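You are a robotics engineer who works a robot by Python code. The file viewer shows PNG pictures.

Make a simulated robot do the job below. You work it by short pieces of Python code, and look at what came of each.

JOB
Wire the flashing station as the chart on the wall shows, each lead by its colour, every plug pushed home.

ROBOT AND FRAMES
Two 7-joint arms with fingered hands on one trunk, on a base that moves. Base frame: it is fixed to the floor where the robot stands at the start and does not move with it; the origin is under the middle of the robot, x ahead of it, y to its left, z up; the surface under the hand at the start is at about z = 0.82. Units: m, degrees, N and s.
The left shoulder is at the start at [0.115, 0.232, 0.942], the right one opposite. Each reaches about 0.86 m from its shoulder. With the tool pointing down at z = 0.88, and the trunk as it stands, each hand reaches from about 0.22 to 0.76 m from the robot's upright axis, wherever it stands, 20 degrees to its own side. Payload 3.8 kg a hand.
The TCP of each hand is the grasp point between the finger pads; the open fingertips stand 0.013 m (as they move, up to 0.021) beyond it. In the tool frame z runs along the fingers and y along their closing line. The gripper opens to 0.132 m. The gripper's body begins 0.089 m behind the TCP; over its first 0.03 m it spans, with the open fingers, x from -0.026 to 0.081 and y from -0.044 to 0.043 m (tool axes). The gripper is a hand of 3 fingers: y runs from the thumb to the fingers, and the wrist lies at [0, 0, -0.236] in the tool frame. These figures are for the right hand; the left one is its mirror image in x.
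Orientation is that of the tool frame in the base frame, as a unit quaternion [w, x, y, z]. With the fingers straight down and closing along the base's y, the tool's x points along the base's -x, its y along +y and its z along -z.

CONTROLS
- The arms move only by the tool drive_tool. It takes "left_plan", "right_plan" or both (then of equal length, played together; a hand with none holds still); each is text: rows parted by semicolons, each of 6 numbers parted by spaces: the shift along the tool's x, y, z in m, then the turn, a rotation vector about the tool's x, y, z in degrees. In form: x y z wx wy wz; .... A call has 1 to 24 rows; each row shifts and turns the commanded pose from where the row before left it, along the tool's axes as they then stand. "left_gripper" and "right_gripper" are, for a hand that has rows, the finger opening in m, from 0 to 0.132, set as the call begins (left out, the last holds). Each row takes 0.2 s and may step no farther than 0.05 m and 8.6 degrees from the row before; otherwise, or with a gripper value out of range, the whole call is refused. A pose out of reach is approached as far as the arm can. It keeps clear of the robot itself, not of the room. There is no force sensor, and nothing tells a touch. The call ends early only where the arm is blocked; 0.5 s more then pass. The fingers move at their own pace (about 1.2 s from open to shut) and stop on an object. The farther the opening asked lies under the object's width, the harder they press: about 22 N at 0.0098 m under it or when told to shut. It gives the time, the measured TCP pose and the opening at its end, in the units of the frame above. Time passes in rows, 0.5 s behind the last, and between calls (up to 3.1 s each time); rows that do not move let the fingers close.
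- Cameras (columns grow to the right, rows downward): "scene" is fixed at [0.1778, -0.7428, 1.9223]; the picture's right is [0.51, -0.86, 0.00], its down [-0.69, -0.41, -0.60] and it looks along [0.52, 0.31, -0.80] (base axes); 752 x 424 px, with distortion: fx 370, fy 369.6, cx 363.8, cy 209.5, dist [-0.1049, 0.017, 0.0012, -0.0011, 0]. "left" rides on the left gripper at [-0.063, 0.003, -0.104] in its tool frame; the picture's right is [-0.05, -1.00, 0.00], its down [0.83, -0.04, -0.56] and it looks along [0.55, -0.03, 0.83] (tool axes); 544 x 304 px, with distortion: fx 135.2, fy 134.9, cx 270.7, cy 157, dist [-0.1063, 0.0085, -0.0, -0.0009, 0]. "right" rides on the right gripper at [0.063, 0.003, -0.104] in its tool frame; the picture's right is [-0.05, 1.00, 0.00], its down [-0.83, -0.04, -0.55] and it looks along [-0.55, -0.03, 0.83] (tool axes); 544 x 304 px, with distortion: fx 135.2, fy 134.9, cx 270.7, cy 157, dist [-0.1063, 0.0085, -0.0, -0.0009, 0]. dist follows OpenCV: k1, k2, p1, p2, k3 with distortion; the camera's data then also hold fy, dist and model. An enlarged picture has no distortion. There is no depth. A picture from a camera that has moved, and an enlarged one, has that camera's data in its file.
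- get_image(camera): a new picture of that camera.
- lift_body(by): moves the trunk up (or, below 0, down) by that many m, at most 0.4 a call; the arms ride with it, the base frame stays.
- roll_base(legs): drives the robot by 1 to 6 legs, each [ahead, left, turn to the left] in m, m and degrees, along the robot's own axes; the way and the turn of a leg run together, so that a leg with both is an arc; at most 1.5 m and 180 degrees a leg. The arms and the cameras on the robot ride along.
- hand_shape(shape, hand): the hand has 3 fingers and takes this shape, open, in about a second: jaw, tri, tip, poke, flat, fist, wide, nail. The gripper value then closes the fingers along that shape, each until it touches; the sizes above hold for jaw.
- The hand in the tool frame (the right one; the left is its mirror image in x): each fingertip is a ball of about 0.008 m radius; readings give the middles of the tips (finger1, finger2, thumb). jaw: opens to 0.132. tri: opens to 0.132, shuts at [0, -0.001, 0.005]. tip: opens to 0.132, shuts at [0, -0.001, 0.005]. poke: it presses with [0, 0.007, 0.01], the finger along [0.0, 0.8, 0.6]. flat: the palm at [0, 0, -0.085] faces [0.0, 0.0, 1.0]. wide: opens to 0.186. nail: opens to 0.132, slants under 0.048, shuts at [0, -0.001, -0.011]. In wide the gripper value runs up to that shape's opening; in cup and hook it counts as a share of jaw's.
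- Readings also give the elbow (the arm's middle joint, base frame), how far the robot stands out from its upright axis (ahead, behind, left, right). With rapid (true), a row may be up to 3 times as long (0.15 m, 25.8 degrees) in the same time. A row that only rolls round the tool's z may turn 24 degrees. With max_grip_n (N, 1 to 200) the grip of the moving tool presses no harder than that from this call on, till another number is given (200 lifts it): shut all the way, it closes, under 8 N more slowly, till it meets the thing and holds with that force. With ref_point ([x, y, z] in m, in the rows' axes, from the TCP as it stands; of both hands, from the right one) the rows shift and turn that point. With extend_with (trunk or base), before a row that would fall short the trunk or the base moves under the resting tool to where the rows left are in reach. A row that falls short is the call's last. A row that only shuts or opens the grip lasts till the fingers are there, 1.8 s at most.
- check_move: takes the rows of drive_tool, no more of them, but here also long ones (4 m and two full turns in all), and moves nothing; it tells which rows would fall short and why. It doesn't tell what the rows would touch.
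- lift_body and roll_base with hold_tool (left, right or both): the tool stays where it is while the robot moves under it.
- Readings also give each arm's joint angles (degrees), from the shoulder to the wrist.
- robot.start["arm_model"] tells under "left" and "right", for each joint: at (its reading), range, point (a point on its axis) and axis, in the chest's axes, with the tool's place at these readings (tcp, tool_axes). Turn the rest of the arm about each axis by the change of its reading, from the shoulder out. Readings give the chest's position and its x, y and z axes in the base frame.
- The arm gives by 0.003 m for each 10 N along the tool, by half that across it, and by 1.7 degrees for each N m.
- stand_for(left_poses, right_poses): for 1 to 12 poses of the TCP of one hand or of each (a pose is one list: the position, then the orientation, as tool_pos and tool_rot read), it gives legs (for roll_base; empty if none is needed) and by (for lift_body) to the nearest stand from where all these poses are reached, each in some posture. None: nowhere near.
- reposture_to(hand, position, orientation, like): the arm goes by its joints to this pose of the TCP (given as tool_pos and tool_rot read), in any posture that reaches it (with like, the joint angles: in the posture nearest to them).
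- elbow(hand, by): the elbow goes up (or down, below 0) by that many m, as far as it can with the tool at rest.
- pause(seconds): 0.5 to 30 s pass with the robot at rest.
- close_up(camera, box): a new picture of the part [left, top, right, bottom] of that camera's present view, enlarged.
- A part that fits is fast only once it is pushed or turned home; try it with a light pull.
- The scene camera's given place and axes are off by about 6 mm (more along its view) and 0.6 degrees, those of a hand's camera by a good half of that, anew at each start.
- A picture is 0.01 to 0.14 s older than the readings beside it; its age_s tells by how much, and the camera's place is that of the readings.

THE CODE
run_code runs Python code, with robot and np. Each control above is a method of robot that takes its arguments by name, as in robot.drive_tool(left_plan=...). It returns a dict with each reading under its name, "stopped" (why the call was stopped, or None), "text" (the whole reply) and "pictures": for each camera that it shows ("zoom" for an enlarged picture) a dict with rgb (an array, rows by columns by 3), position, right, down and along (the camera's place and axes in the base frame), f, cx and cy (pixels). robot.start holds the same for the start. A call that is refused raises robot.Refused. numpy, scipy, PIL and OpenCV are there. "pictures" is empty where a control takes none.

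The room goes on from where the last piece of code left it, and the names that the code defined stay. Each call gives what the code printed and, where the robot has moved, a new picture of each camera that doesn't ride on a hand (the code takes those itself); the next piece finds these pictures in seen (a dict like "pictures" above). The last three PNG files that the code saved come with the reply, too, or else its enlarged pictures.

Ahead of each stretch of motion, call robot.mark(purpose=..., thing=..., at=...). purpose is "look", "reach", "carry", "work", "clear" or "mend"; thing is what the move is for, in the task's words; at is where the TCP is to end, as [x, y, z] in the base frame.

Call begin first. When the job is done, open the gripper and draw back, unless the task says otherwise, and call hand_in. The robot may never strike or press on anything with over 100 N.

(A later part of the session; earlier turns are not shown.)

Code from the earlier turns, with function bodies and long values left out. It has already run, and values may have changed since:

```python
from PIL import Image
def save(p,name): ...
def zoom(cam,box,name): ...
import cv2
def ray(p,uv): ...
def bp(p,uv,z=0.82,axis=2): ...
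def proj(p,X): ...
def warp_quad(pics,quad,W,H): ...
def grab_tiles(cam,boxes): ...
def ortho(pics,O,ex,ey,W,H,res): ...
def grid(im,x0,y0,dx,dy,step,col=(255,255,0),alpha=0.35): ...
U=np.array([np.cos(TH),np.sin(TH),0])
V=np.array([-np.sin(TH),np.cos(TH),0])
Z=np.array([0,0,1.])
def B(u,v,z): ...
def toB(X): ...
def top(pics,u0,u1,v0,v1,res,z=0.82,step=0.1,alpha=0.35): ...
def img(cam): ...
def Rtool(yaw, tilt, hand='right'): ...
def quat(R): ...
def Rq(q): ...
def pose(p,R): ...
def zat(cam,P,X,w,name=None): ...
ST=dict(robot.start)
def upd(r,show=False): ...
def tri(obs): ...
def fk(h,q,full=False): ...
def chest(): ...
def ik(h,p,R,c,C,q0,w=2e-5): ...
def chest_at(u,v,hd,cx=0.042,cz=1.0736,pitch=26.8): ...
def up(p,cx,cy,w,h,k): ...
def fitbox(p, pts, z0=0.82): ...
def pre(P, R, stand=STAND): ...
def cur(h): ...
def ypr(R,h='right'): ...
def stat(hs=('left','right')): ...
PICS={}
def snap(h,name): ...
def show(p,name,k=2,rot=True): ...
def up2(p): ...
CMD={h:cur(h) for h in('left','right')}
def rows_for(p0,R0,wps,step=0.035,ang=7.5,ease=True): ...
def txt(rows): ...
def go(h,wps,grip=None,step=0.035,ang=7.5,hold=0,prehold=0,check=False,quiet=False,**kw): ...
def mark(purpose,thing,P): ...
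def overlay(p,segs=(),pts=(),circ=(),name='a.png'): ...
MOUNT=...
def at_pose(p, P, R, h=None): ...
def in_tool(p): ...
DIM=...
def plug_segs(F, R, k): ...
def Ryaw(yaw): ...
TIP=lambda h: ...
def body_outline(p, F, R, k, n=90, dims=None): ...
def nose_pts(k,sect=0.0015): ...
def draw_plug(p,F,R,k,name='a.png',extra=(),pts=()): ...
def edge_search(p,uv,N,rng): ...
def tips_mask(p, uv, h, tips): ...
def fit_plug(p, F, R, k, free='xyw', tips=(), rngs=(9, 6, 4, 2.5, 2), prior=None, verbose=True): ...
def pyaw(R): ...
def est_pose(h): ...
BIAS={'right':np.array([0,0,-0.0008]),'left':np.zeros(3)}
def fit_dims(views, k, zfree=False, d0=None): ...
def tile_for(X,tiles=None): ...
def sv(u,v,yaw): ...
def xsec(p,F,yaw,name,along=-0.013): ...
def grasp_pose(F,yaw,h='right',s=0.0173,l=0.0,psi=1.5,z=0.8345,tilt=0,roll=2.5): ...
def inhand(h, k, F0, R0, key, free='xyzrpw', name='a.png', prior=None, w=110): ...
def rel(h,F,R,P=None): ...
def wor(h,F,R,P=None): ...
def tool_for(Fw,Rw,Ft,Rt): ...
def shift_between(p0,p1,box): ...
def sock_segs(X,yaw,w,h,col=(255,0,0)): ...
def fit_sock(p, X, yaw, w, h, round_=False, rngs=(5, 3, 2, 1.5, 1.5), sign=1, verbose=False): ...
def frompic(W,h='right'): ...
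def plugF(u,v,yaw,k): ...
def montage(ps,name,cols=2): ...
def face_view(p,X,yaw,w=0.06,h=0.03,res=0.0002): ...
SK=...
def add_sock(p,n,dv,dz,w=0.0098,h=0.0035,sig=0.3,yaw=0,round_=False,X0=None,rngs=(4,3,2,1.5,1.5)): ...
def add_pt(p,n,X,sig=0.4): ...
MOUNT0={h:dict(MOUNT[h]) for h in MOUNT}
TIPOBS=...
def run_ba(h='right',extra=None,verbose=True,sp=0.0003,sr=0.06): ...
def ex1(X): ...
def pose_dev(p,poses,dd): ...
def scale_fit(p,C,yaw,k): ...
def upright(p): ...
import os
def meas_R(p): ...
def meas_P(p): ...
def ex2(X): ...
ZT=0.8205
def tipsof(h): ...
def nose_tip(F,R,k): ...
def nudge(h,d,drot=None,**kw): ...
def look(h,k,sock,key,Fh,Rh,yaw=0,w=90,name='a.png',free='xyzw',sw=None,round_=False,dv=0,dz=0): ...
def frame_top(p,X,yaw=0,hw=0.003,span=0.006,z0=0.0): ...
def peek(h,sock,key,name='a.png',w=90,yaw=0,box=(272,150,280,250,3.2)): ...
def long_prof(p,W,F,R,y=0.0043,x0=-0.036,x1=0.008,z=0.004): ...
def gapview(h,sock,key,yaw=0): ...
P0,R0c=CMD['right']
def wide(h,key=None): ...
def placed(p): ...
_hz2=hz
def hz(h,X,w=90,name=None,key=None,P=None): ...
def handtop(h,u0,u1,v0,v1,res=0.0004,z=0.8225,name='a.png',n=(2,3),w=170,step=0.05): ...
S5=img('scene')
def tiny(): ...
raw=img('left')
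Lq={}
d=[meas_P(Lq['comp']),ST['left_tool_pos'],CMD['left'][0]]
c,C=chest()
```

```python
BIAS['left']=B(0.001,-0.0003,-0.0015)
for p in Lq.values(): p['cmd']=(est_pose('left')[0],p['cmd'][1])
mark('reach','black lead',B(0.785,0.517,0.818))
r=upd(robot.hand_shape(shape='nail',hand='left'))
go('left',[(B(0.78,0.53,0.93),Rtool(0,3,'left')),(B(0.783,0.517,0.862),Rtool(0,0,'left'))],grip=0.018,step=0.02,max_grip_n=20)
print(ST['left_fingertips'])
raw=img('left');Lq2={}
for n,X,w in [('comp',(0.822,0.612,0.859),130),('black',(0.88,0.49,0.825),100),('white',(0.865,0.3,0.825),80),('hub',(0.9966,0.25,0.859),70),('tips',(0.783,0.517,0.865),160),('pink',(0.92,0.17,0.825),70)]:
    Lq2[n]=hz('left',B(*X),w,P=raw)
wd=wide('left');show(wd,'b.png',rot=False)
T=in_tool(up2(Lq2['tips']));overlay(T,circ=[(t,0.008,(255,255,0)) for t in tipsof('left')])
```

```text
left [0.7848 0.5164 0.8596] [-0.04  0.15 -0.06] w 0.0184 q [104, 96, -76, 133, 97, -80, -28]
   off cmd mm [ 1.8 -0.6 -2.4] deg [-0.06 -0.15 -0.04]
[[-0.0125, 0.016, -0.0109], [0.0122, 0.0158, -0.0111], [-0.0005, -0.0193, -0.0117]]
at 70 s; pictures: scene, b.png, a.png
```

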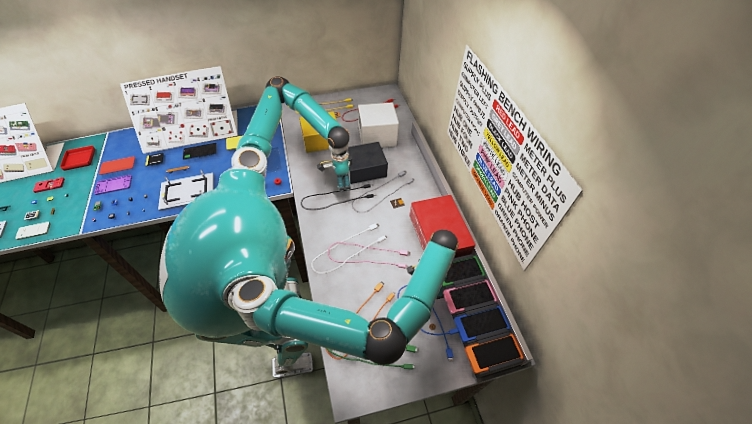

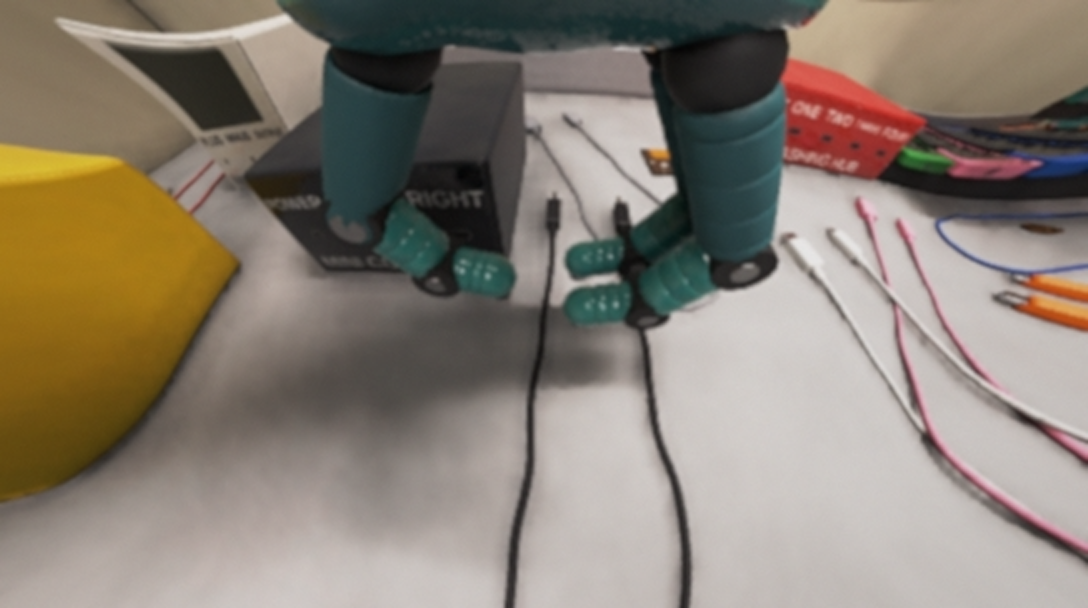

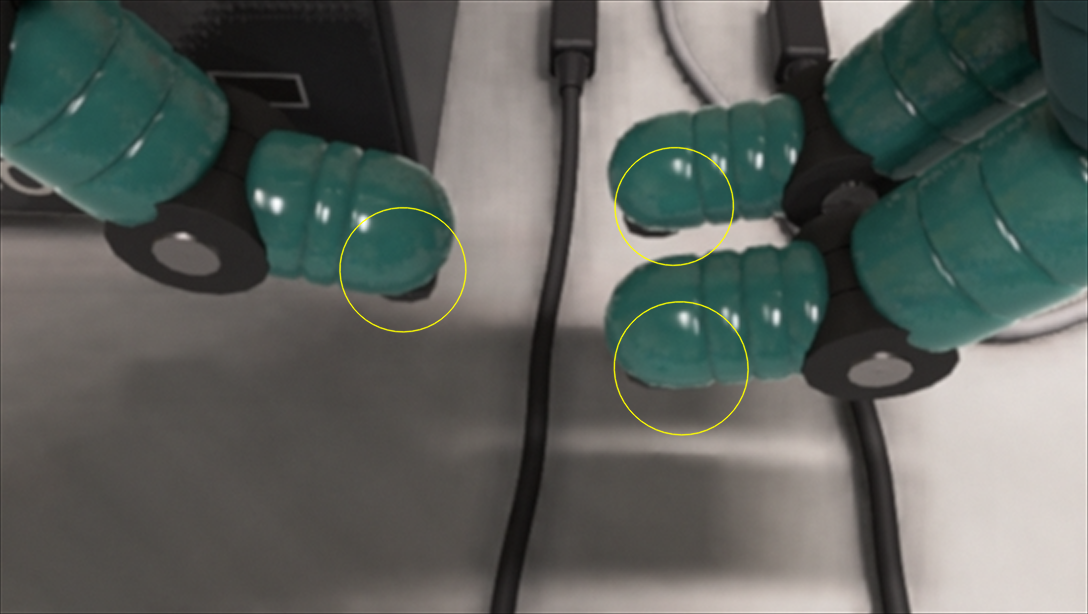

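```python
for t,uv in[((0,-0.0191,-0.0117),(392,231)),((0.012,0.016,-0.011),(668,171)),((-0.012,0.016,-0.011),(671,321))]:
    TIPOBS.append((Lq2['tips'],np.array(t),np.array(uv)/2-.25))
SK['cR']=B(0.822,0.570,0.859);SK['cL']=B(0.822,0.612,0.859);SK['cP']=B(0.822,0.654,0.859)
SK['h2']=B(0.9966,0.232,0.859);SK['h1']=B(0.9966,0.274,0.859);SK['hH']=B(0.9966,0.316,0.859)
MOUNT['left']=dict(t=MOUNT0['left']['t']+np.array([-0.003,0.001,0.003]),R=MOUNT0['left']['R'])
ims=[face_view(Lq['comp'],SK['cL'],0,0.13,0.03,0.00025),face_view(Lq2['tips'],SK['cL'],0,0.13,0.03,0.00025),face_view(Lq['hub'],SK['h3'],0,0.13,0.03,0.00025),face_view(Lq2['hub'],SK['h3'],0,0.13,0.03,0.00025)]
PL={'whA':(plugF(0.857,0.326,13,'A'),13,'A'),'whC':(plugF(0.874,0.27,17.5,'C'),17.5,'C'),'pkA':(plugF(0.933,0.197,-22,'A'),-22,'A'),'pkC':(plugF(0.911,0.15,-24,'C'),-24,'C')}
for n,key in[('whA','white'),('whC','white'),('pkA','pink'),('pkC','pink')]:
    for L in(Lq,Lq2):
        W=placed(L[key]);F,yaw,k=PL[n]
        im=ortho([W],F+B(0.02,0.025,0.004),-V,-U,250,280,0.0002);cv2.drawMarker(im,(125,100),(255,0,0),cv2.MARKER_CROSS,8,1);ims.append(im)
montage(ims[:4],'a.png',2);montage(ims[4:],'b.png',4)
```

```text
at 70 s; pictures: a.png, b.png
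```

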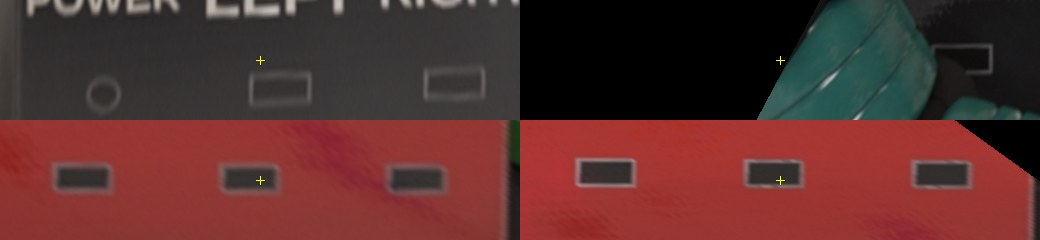

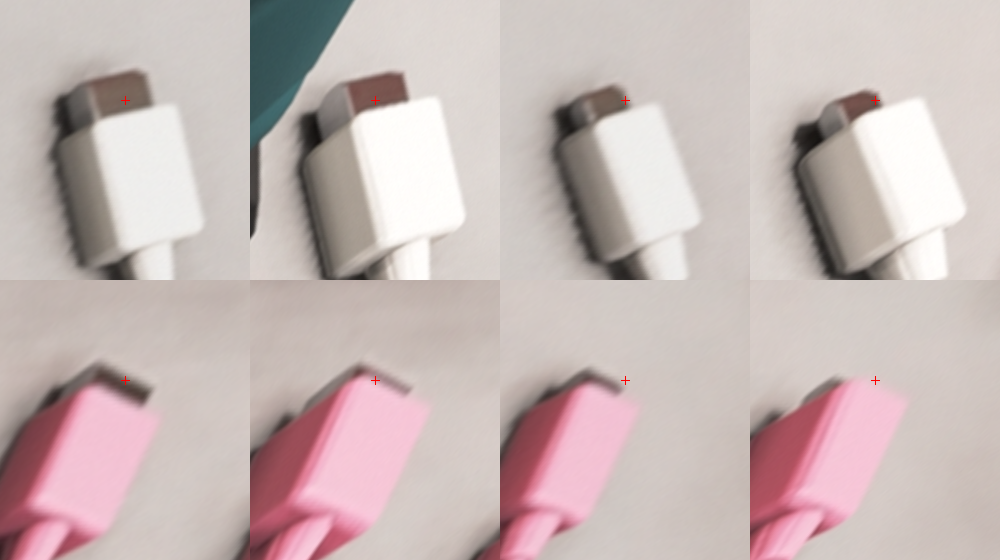

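```python
def fv_pt(X,yaw,px,py,w=0.13,h=0.03,res=0.00025):
    R=Ryaw(yaw);return X+(w/2-px*res)*R[:,1]+(h/2-py*res)*Z
for p,c_,lst in[(Lq['comp'],'cL',[('cP',103,94),('cL',280,89),('cR',454,84)]),(Lq2['tips'],'cL',[('cR',441,59)]),(Lq['hub'],'h3',[('h2',82,58),('h3',249,58),('h4',416,59)]),(Lq2['hub'],'h3',[('h2',86,53),('h3',253,54),('h4',421,55)])]:
    for n,px,py in lst: add_pt(p,n,fv_pt(SK[c_],0,px,py),0.5)
for n,p,px,py in[('whA',Lq['white'],147,175),('whA',Lq2['white'],157,169),('whC',Lq['white'],150,168),('whC',Lq2['white'],164,167)]:
    X=PL[n][0]+B(0.02,0.025,0.004)-px*0.0002*V-py*0.0002*U;SK[n]=X;add_pt(p,n,X,0.7)
def exL(X):
    out=[(X['cL'][2]-X[n][2])/0.0001 for n in('cP','cR')]+[(X['h3'][2]-X[n][2])/0.0001 for n in('h2','h4')]
    out+=list((X['cP']+X['cR']-2*X['cL'])[:2]/0.0002)+list((X['h2']+X['h4']-2*X['h3'])[:2]/0.0002)
    out+=[(X['whA'][2]-ZT-0.009)/0.001,(X['whC'][2]-X['whA'][2]+0.001)/0.0003,(X['h3'][2]-ZT-0.0387)/0.001]
    out+=[(np.linalg.norm(X['cP']-X['cR'])-np.linalg.norm(X['h2']-X['h4']))/0.0005]
    return np.array(out)
mL,XL,poses,dd=run_ba('left',extra=exL,sp=0.0005,sr=0.08)
MOUNT['left']=mL
for n in('cP','cL','cR'):SK[n]=XL[n]
W=placed(up2(Lq2['tips']))
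for uv in[(571,100),(560,230),(542,350),(535,450),(505,600)]:print(toB(bp(W,uv,ZT+0.002)).round(4))
T=in_tool(up2(Lq2['tips']));overlay(T,circ=[(t,0.008,(255,255,0)) for t in tipsof('left')],name='t.png');os.remove('t.png');tiny()
```

```text
mount [-2.44  1.08  4.28 -0.25 -0.16 -0.04] sd [0.86 0.48 1.09 0.13 0.21 0.26] rms 0.5 max dev [0.03 0.09 0.17 0.03 0.01 0.01]
   cL [0.8171 0.606  0.8616] [0.93 0.95 1.17]
   cP [0.8164 0.648  0.8616] [1.04 1.02 1.18]
   cR [0.8177 0.5641 0.8616] [0.87 0.93 1.17]
   h2 [0.9968 0.2336 0.8599] [1.75 2.33 0.89]
   h3 [0.9969 0.1917 0.8599] [1.9  2.4  0.89]
   h4 [0.997  0.1498 0.8599] [2.06 2.52 0.9 ]
   whA [0.8548 0.3237 0.8292] [1.22 1.63 0.82]
   whC [0.873  0.2666 0.8282] [1.46 2.04 0.85]
[0.8586 0.5149 0.8225]
[0.8225 0.5156 0.8225]
[0.7951 0.5176 0.8225]
[0.7759 0.5177 0.8225]
[0.7512 0.5207 0.8225]
at 70 s; pictures: a.png
```

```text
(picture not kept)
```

```python
Pc=B(0.782,0.517,0.8178)
go('left',[(Pc+0.006*Z,Rtool(-3,0,'left')),(Pc,Rtool(-3,0,'left'))],step=0.015)
go('left',[],grip=0.0,hold=1,max_grip_n=8)
print(ST['left_fingertips'])
TIP=lambda h: CMD[h][0]+CMD[h][1]@np.array([-0.008 if h=='right' else 0.008,0,-0.006])
a=hz('left',TIP('left'),130,'a.png');print(toB(meas_P(a)-CMD['left'][0]))
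```

```text
left [0.7849 0.5164 0.8165] [-2.91  0.26 -0.01] w 0.0184 q [100, 93, -81, 133, 90, -74, -30]
   off cmd mm [ 2.9 -0.6 -1.3] deg [-0.02 -0.26  0.09]
left [0.7849 0.5163 0.8162] [-2.76  0.2  -0.16] w 0.006 q [100, 93, -81, 133, 90, -74, -30]
   off cmd mm [ 2.9 -0.7 -1.6] deg [-0.17 -0.19  0.24]
[[-0.0124, 0.0105, -0.0101], [0.0113, 0.0091, -0.0113], [0.0004, -0.0105, -0.0126]]
[ 0.002788   -0.00056382 -0.00094147]
at 72 s; pictures: scene, a.png
```

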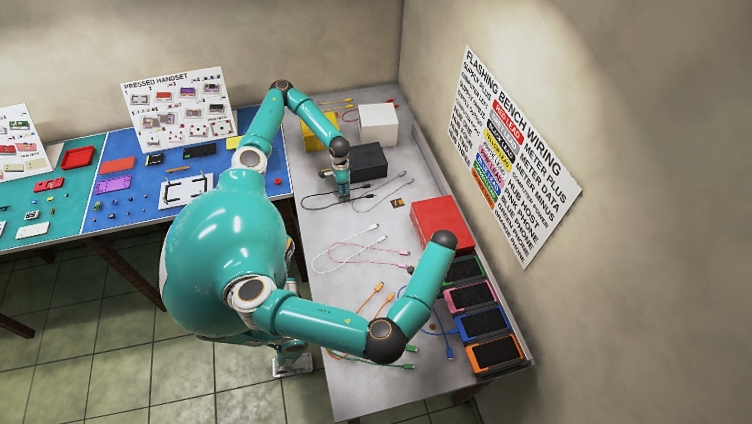

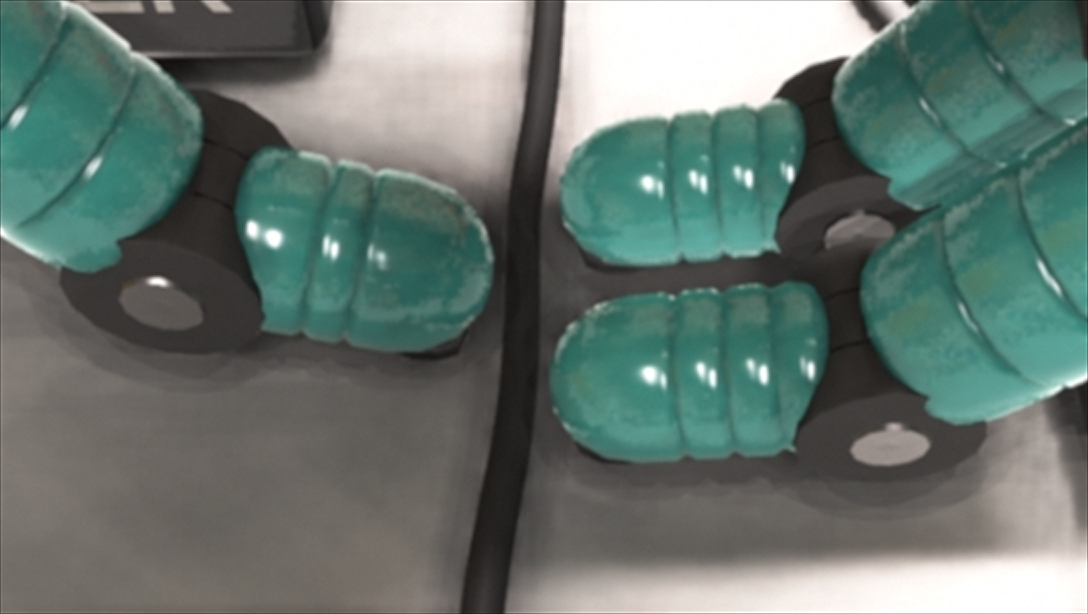

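```python
nudge('left',B(0,0,0.001),hold=2,max_grip_n=14)
print(ST['left_fingertips'])
a=hz('left',TIP('left'),130,'a.png');print(toB(meas_P(a)-CMD['left'][0]))
```

```text
left [0.7849 0.5163 0.8167] [-2.76  0.2  -0.16] w 0.0 q [100, 93, -81, 133, 90, -74, -30]
   off cmd mm [ 2.9 -0.7 -2.1] deg [-0.17 -0.19  0.24]
[[-0.012, 0.0034, -0.0106], [0.0122, 0.0041, -0.0107], [0.0001, -0.0072, -0.0124]]
[ 0.00269191 -0.00045634 -0.00145671]
at 74 s; pictures: scene, a.png
```

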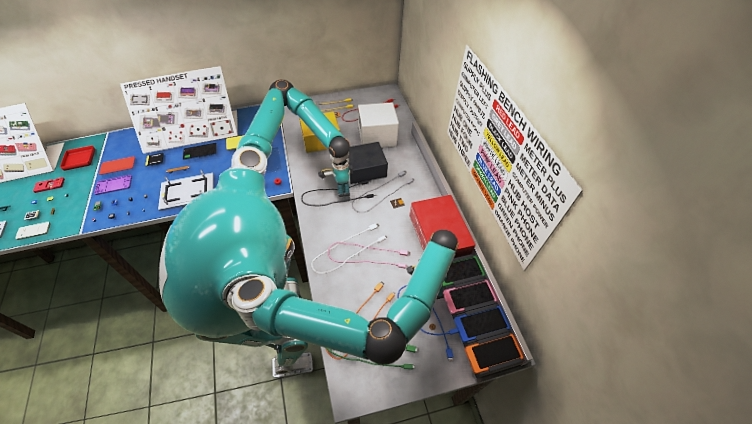

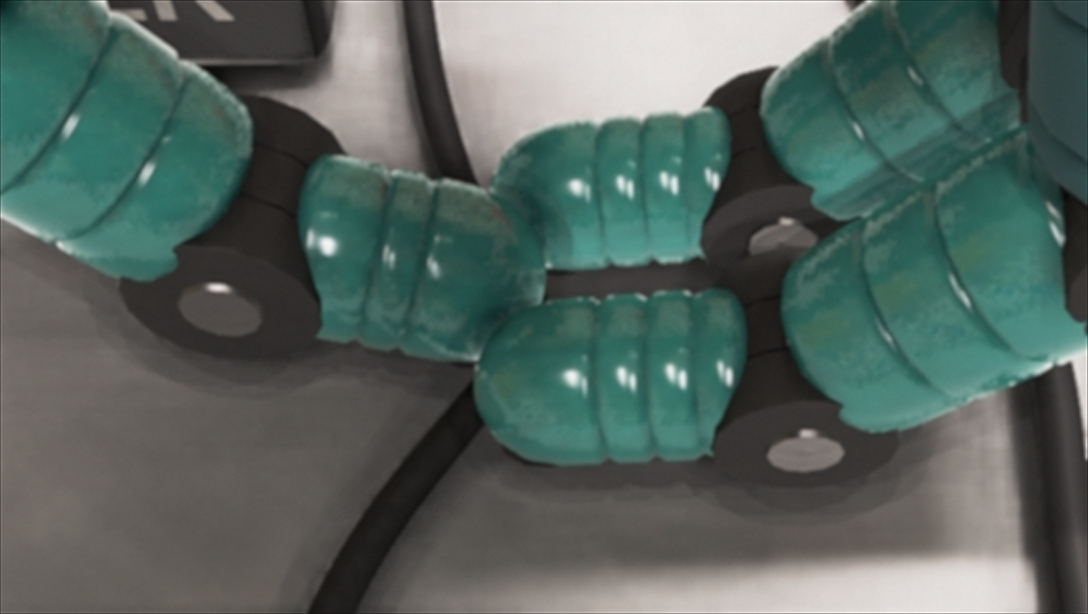

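```python
mark('work','black lead',B(0.69,0.51,0.828))
go('left',[(B(0.765,0.512,0.825),Rtool(-3,-2,'left')),(B(0.688,0.508,0.828),Rtool(-3,-12,'left'))],step=0.02)
print(ST['left_fingertips'])
show(wide('left'),'a.png',rot=False)
```

```text
left [0.6893 0.5072 0.8273] [ -2.82 -11.88  -0.17] w 0.0 q [99, 96, -80, 143, 100, -79, -25]
   off cmd mm [ 1.3 -0.8 -0.7] deg [-0.18 -0.11  0.18]
[[-0.012, 0.0034, -0.0106], [0.0117, 0.0029, -0.0115], [0.0001, -0.0072, -0.0124]]
at 75 s; pictures: scene, a.png
```

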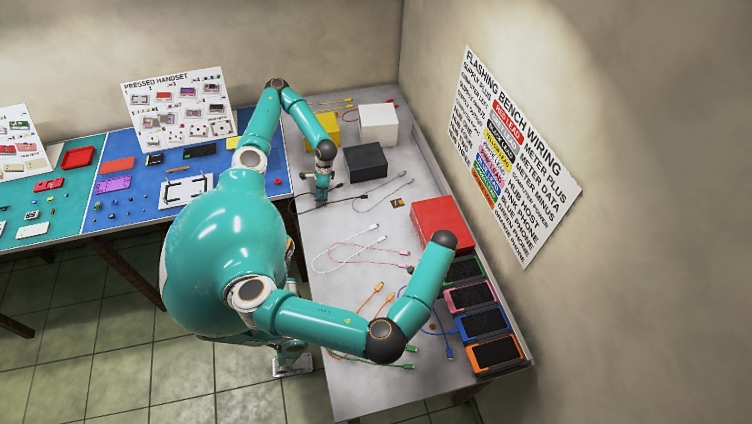

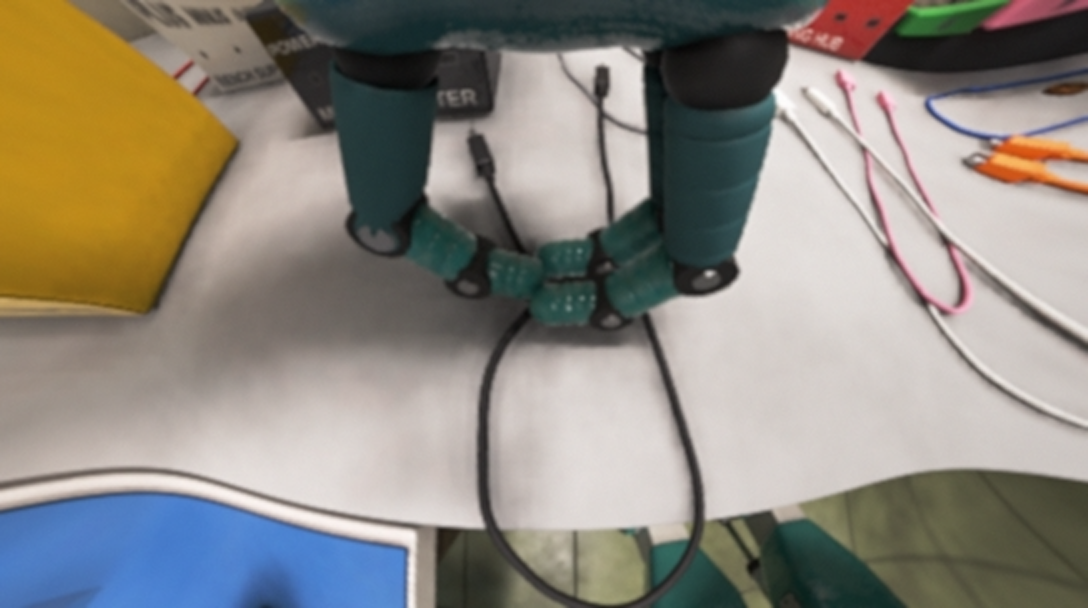

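```python
raw=img('left')
mz=hz('left',B(0.675,0.83,0.86),70,None,'meter0',P=raw);sz=hz('left',B(0.92,0.79,0.865),70,None,'sup0',P=raw)
im1=face_view(mz,B(0.677,0.83,0.865),0,0.16,0.10,0.0003);im2=face_view(Lq2['comp'],B(0.92,0.795,0.865),-7,0.16,0.10,0.0003);im3=face_view(sz,B(0.92,0.795,0.865),-7,0.16,0.10,0.0003)
montage([mz,im1,im2,im3],'a.png')
mark('reach','black lead',B(0.77,0.54,0.818))
go('left',[],grip=0.021,hold=1,quiet=True)
go('left',[(B(0.70,0.51,0.845),Rtool(-3,-9,'left')),(B(0.755,0.53,0.848),Rtool(8,0,'left'))],step=0.025)
a=hz('left',B(0.78,0.545,0.825),170,'b.png','l3')
```

```text
left [0.7538 0.5316 0.8463] [ 8.05 -0.15  0.07] w 0.0197 q [100, 101, -76, 138, 95, -76, -20]
   off cmd mm [-1.2  1.6 -1.7] deg [0.05 0.15 0.05]
at 78 s; pictures: scene, a.png, b.png
```

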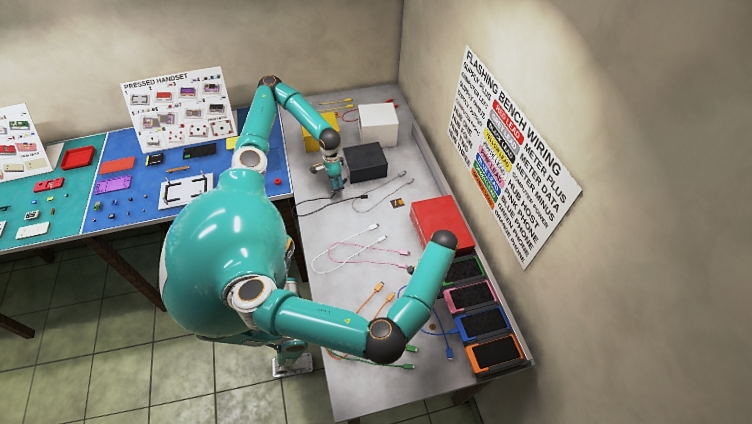

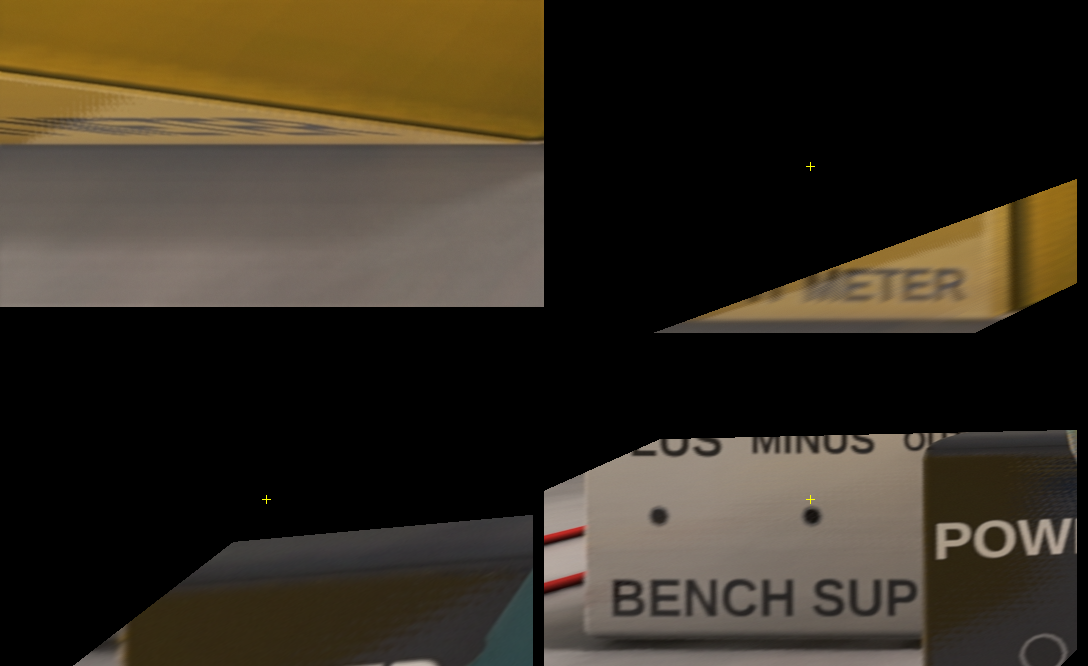

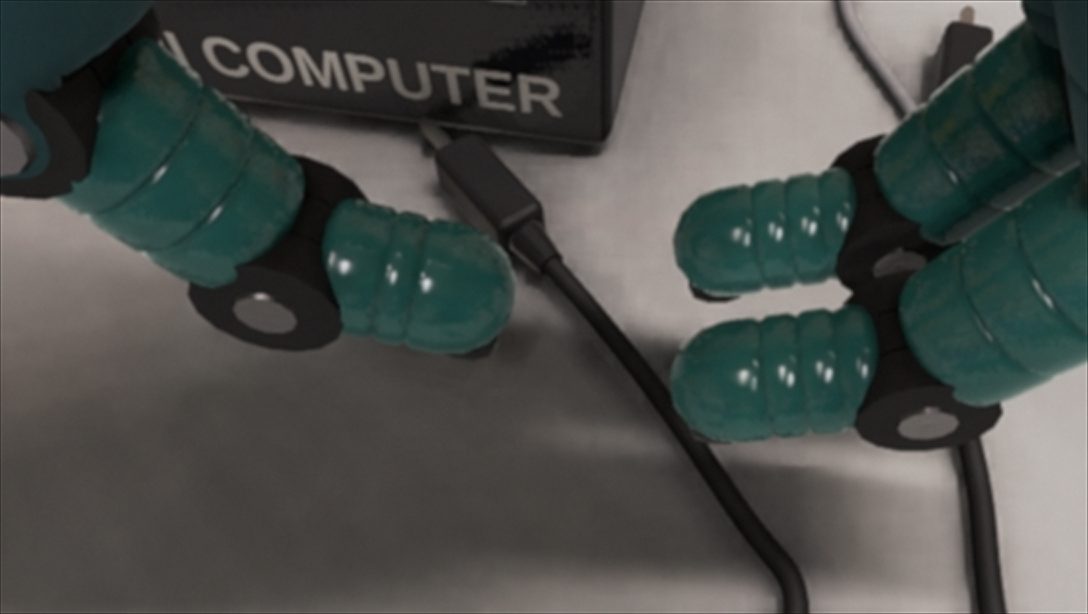

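```python
DIM['N'].update(L=0.026,W=0.0105,H=0.0105)
def guess_plug(p,uv_front,uv_back,k):
    W=placed(up2(p));f_=bp(W,uv_front,ZT+DIM[k]['H']);b_=bp(W,uv_back,ZT+DIM[k]['H']);d=f_-b_
    yaw=np.degrees(np.arctan2(d@V,d@U));f_[2]=ZT+DIM[k]['H']/2;return f_,Ryaw(yaw)
F,R=guess_plug(a,(462,143),(519,212),'N');W=placed(a)
tw=[a['cmd'][0]+a['cmd'][1]@t for t in tipsof('left')]
F,R=fit_plug(W,F,R,'N','xyw',tips=tw);print(toB(F),pyaw(R))
print('corner',toB(bp(placed(up2(a)),(605,146),ZT+0.001)))
draw_plug(up(W,245,100,160,130,6),F,R,'N')
T=in_tool(up2(a))
for n,uv,x in [('th dist',(265,313),-0.0095),('th mid',(5,148),-0.0115),('f1 dist',(928,423),-0.0215)]:print(n,bp(T,uv,x,0).round(4))
T=in_tool(wd)
for n,uv,x in [('th mid',(348/2,228/2),-0.0115),('f1 mid',(743/2,271/2),-0.0235)]:print(n,bp(T,uv,x,0).round(4))
```

```text
fit {'x': np.float64(2.17), 'y': np.float64(1.12), 'w': np.float64(2.18)} n 68 rms 0.38
[0.80942094 0.57105506 0.82575   ] 47.235599289313335
corner [0.82348053 0.54189925 0.8215    ]
th dist [-0.0095 -0.0409 -0.0181]
th mid [-0.0115 -0.055  -0.0463]
f1 dist [-0.0215  0.0379 -0.02  ]
th mid [-0.0115 -0.0569 -0.0478]
f1 mid [-0.0235  0.0516 -0.0501]
at 78 s; pictures: a.png
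```

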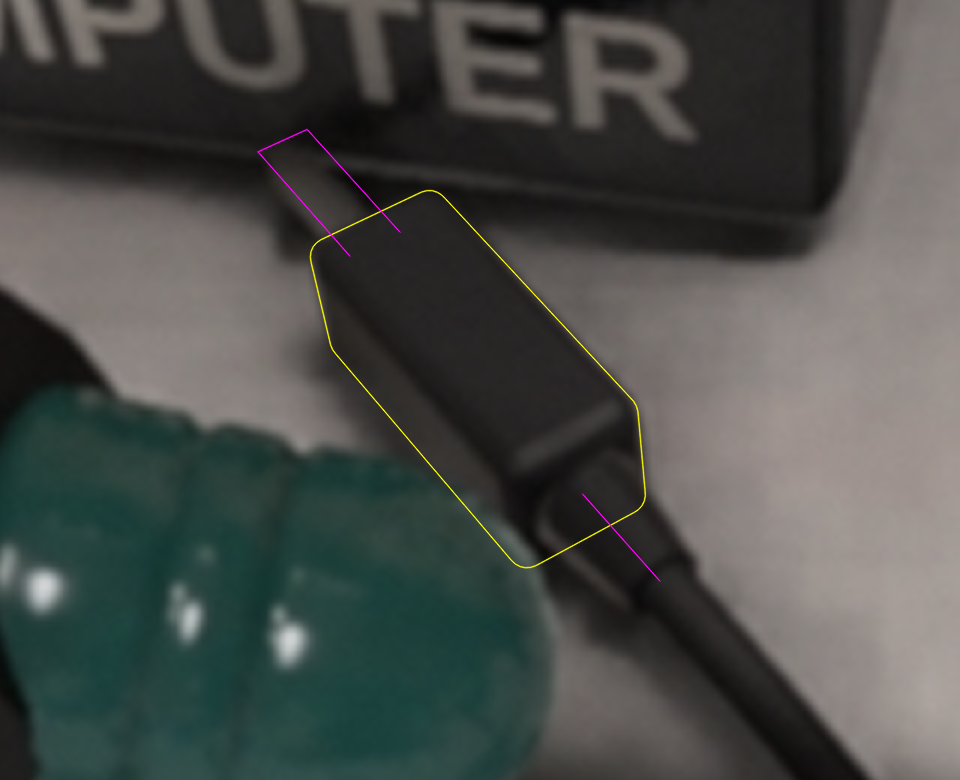

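```python
DIM['N'].update(W=0.0102,H=0.0102)
Pg=B(0.7942,0.556,0.8190);Rg=Rtool(20,6,'left')
go('left',[(Pg+B(-0.006,-0.003,0.02),Rg),(Pg+0.005*Z,Rg),(Pg,Rg)],grip=0.032,step=0.014,max_grip_n=20)
a0=hz('left',TIP('left'),150,None,'l4')
go('left',[],grip=0.0,hold=1,max_grip_n=6)
print(ST['left_fingertips'])
a=hz('left',TIP('left'),150,None,'l5');print(toB(meas_P(a)-CMD['left'][0]))
montage([up(a0,272,150,340,300,1.6),up(a,272,150,340,300,1.6)],'a.png')
```

```text
left [0.7944 0.5562 0.8173] [20.05  6.09  0.08] w 0.0308 q [95, 100, -78, 134, 84, -72, -10]
   off cmd mm [ 0.2  0.2 -1.7] deg [ 0.11 -0.06  0.05]
left [0.7942 0.5561 0.8168] [20.17  6.18  0.21] w 0.0074 q [95, 100, -78, 134, 84, -72, -10]
   off cmd mm [ 0.   0.1 -2.2] deg [ 0.26 -0.1   0.17]
[[-0.0112, 0.0129, -0.011], [0.0124, 0.0053, -0.01], [0.0002, -0.0178, -0.0105]]
[-7.79546312e-05 -5.63565950e-04 -1.08503649e-03]
at 81 s; pictures: scene, a.png
```

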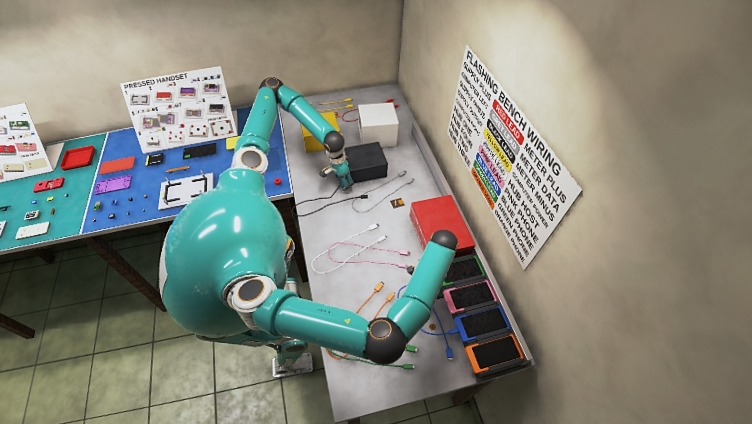

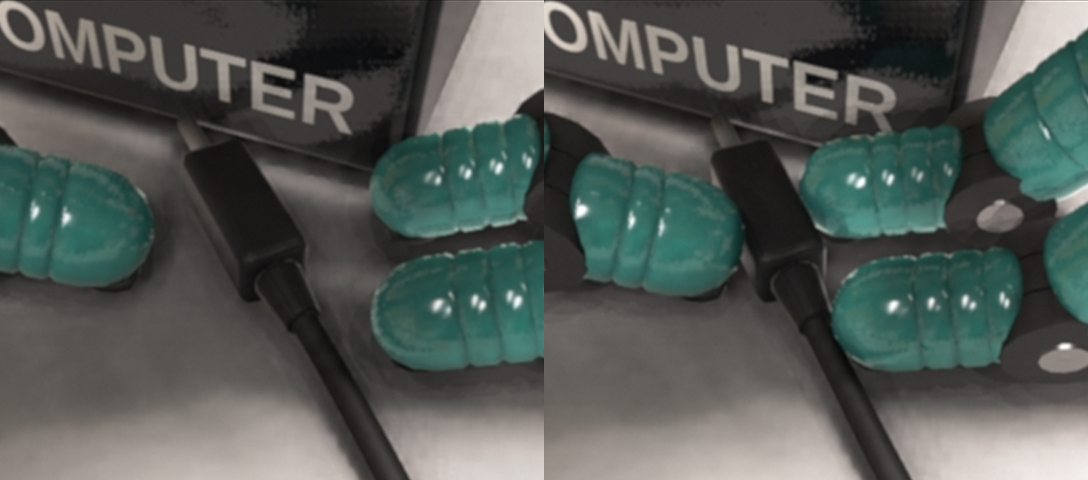

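```python
mark('mend','black lead',CMD['left'][0]-0.022*U)
nudge('left',B(-0.022,-0.004,0.0012),step=0.011,quiet=True)
go('left',[],grip=0.021,hold=1,quiet=True)
a=hz('left',TIP('left'),150,None,'l6');W=placed(a)
tw=lambda p,h:[p['cmd'][0]+p['cmd'][1]@t for t in tipsof(h)]
F,R=fit_plug(W,B(0.7875,0.5675,ZT+0.0051),Ryaw(42),'N','xyw',tips=tw(a,'left'),rngs=(12,9,6,4,2.5,2));print(toB(F),pyaw(R))
draw_plug(up(W,272,140,240,200,4),F,R,'N')
```

```text
fit {'x': np.float64(5.06), 'y': np.float64(1.37), 'w': np.float64(5.6)} n 65 rms 0.91
[0.79034342 0.57190071 0.8256    ] 47.595520088671115
at 84 s; pictures: scene, a.png
```

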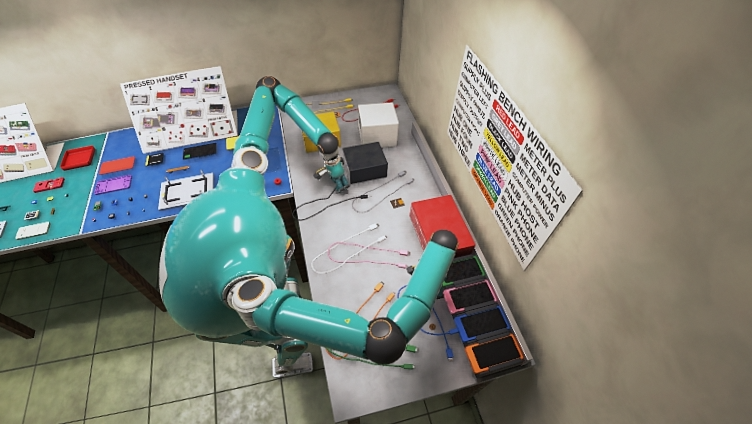

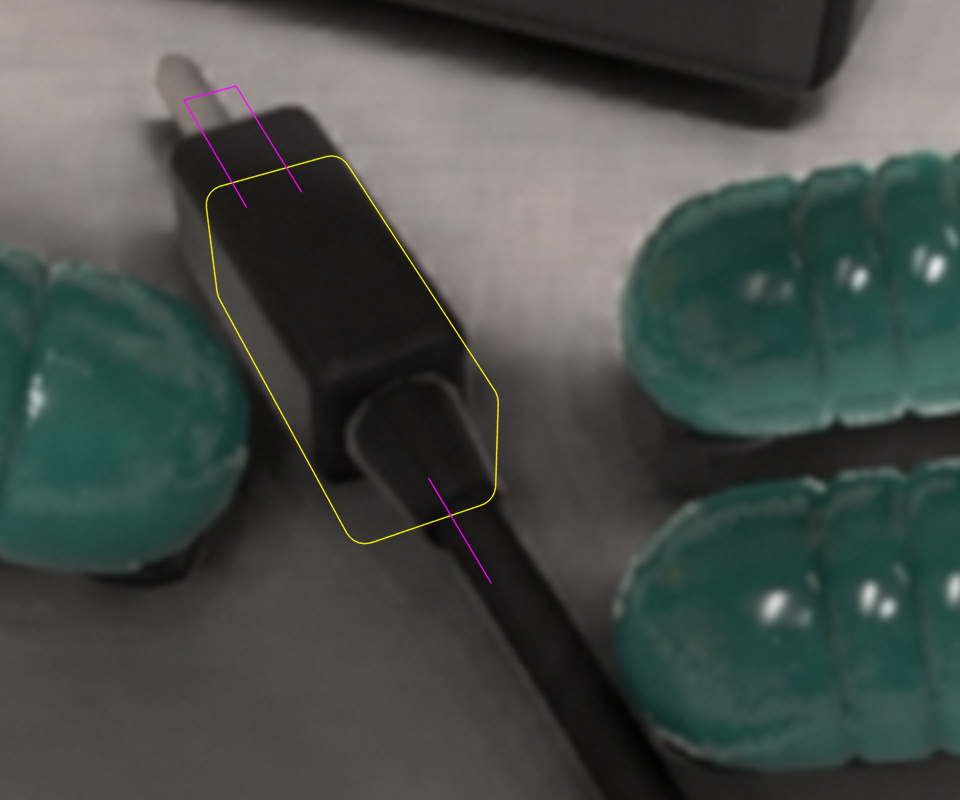

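```python
def edge_score(p,F,R,k,tips):
    d=DIM[k];X,N=body_outline(p,F,R,k);uv=proj(p,F+X@R.T)
    ok=~((X[:,0]<-d['L']+0.002)&(np.abs(X[:,1])<0.0042))&tips_mask(p,uv,None,tips)
    t,g=edge_search(p,uv,N,1.0);ends=(np.abs(X[:,0]+d['L']/2)>d['L']/2-0.0015)
    g=np.minimum(g,5);return 0.5*g[ok&ends].mean()+0.5*g[ok&~ends].mean() if (ok&ends).any() and (ok&~ends).any() else 0
def fit_multi(p,F,R,k,tips=(),xs=(-6,-3,0,3,6),ys=(-3,0,3),free='xyw'):
    best=None
    for dx in xs:
        for dy in ys:
            try: F1,R1=fit_plug(p,F+R@np.array([dx,dy,0])*1e-3,R,k,free,tips=tips,verbose=False,rngs=(8,5,3,2))
            except Exception: continue
            s=edge_score(p,F1,R1,k,tips)
            if best is None or s>best[0]:best=(s,F1,R1)
    print('score',round(best[0],2),end=' ');return fit_plug(p,best[1],best[2],k,free,tips=tips,rngs=(2.5,2))
F,R=fit_multi(W,F,R,'N',tw(a,'left'));print(toB(F),pyaw(R))
draw_plug(up(W,272,140,240,200,3),F,R,'N','b.png')
Pg,Rg=grasp_pose(F,pyaw(R),'left',s=0.0180,l=0.0,psi=7,z=0.8190,tilt=6,roll=0);print(toB(Pg),ypr(Rg,'left'))
go('left',[(Pg+0.002*Z,Rg),(Pg,Rg)],grip=0.018,step=0.008,max_grip_n=20)
go('left',[],grip=0.0,hold=1,max_grip_n=6)
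print(ST['left_fingertips'])
Fh,Rh=rel('left',F,R,(Pg+BIAS['left'],Rg))
a=hz('left',TIP('left'),120,None,'l7')
Fh,Rh=fit_multi(in_tool(a),Fh,Rh,'N',tipsof('left'),xs=(-2,0,2),ys=(-2,0,2));print(Fh)
draw_plug(up2(in_tool(a)),Fh,Rh,'N')
```

```text
score 4.53 fit {'x': np.float64(0.0), 'y': np.float64(0.0), 'w': np.float64(0.01)} n 78 rms 0.67
[0.79383969 0.57679241 0.8256    ] 50.43512057020319
[0.78237456 0.56291614 0.819     ] [43.43512057  6.         -0.        ]
left [0.78   0.5598 0.8184] [4.286e+01 6.080e+00 3.000e-02] w 0.0171 q [102, 101, -85, 136, 85, -73, 14]
   off cmd mm [-2.3 -3.1 -0.6] deg [ 0.07 -0.04 -0.57]
left [0.782  0.5608 0.8178] [4.275e+01 6.310e+00 4.000e-02] w 0.0068 q [102, 101, -85, 136, 84, -73, 14]
   off cmd mm [-0.4 -2.1 -1.2] deg [ 0.24 -0.2  -0.69]
[[-0.0119, 0.0103, -0.0113], [0.0117, 0.0114, -0.0107], [-0.0004, -0.0121, -0.0112]]
score 4.66 fit {'x': np.float64(-0.0), 'y': np.float64(-0.01), 'w': np.float64(-0.1)} n 48 rms 0.38
[ 0.02248267 -0.00206303 -0.00578159]
at 86 s; pictures: scene, b.png, a.png
```

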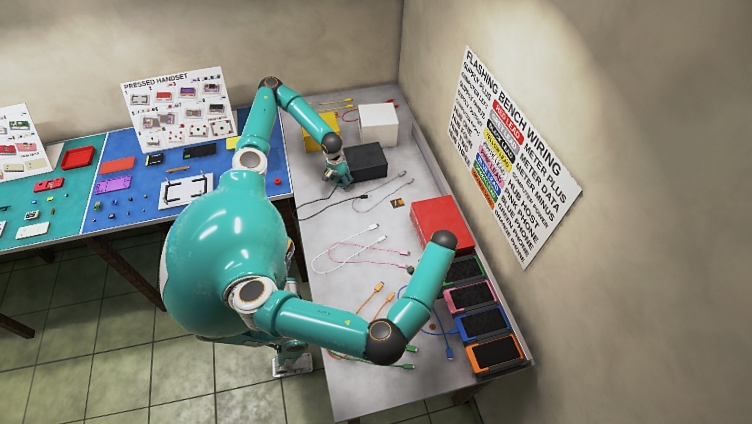

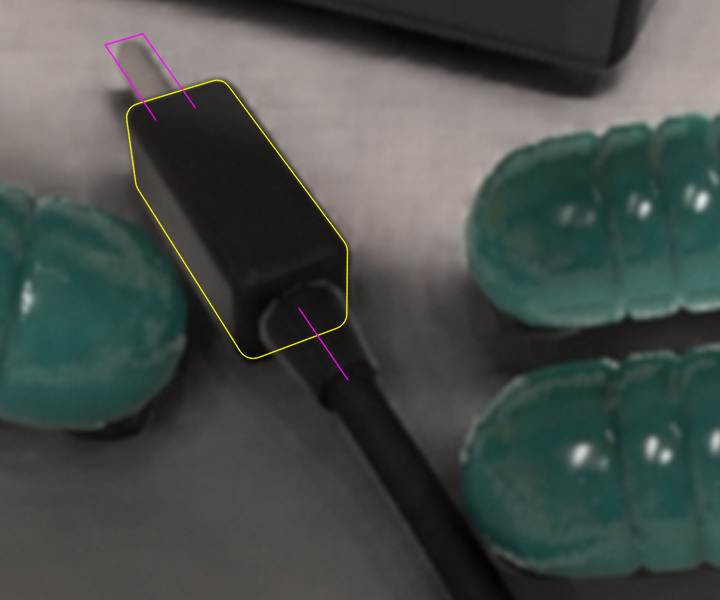

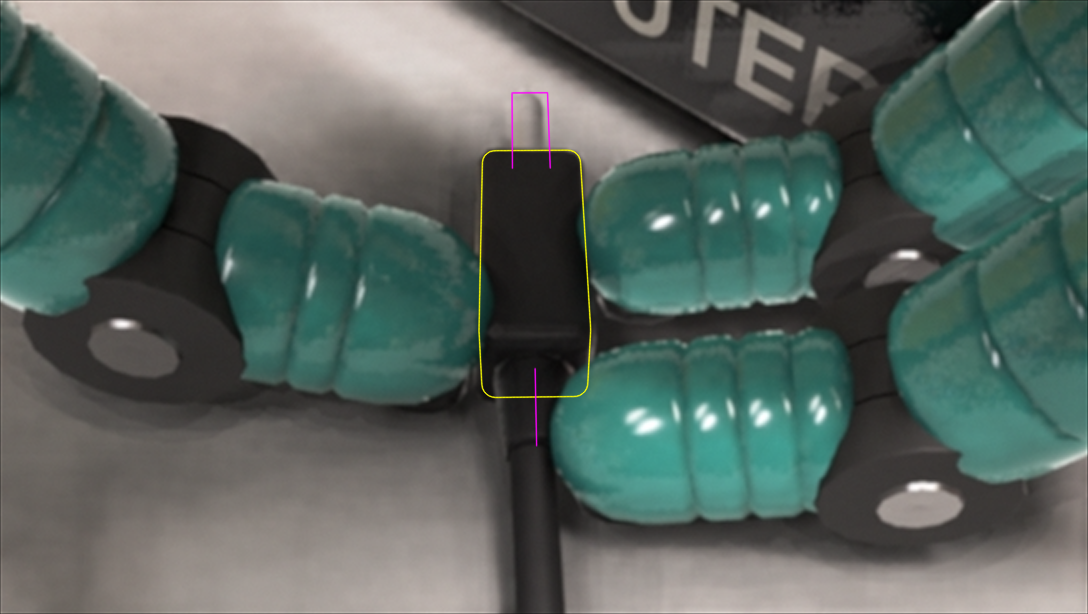

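```python
SK['sM']=B(0.92,0.7945,0.860);SK['sP']=SK['sM']+0.0458*Ryaw(-7)[:,1];SK['sO']=SK['sM']-0.0458*Ryaw(-7)[:,1]
W=placed(up2(Lq['sup']));save(up2(Lq['sup']),'b.png')
mark('carry','black lead',SK['sM']-0.022*U)
P0,R0c=CMD['left']
go('left',[(P0+B(-0.006,-0.002,0.012),R0c)],step=0.007,quiet=True)
go('left',[(B(0.765,0.59,0.875),Rtool(38,6,'left')),(B(0.78,0.67,0.925),Rtool(28,6,'left')),(B(0.835,0.735,0.935),Rtool(12,6,'left'))],step=0.025,max_grip_n=8)
print(ST['left_fingertips'])
show(wide('left'),'a.png',rot=False)
a=hz('left',TIP('left'),120,None,'l8')
Fh,Rh=fit_multi(in_tool(a),Fh,Rh,'N',tipsof('left'),xs=(-2,0,2),ys=(0,));print(Fh)
raw=img('left');sup1=[hz('left',SK[n],70,None,P=raw) for n in('sP','sM','sO')]
montage([face_view(p,SK[n],-7,0.04,0.03,0.000125) for p,n in zip(sup1,('sP','sM','sO'))]+[face_view(p,SK[n],-7,0.04,0.03,0.000125) for p,n in[(sz,'sP'),(sz,'sM'),(Lq['sup'],'sM'),(Lq['sup'],'sO')]],'b.png',3)
```

```text
left [0.8355 0.7365 0.9333] [11.97  5.88 -0.03] w 0.0057 q [105, 115, -77, 105, 104, -83, -63]
   off cmd mm [ 0.5  1.5 -1.7] deg [-0.05  0.12 -0.03]
[[-0.0119, 0.0103, -0.0113], [0.0119, 0.0121, -0.0098], [-0.0004, -0.0121, -0.0112]]
score 4.56 fit {'x': np.float64(-0.01), 'y': np.float64(-0.0), 'w': np.float64(0.01)} n 53 rms 0.56
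[ 0.02264226 -0.00229697 -0.00576482]
at 90 s; pictures: scene, a.png, b.png
```

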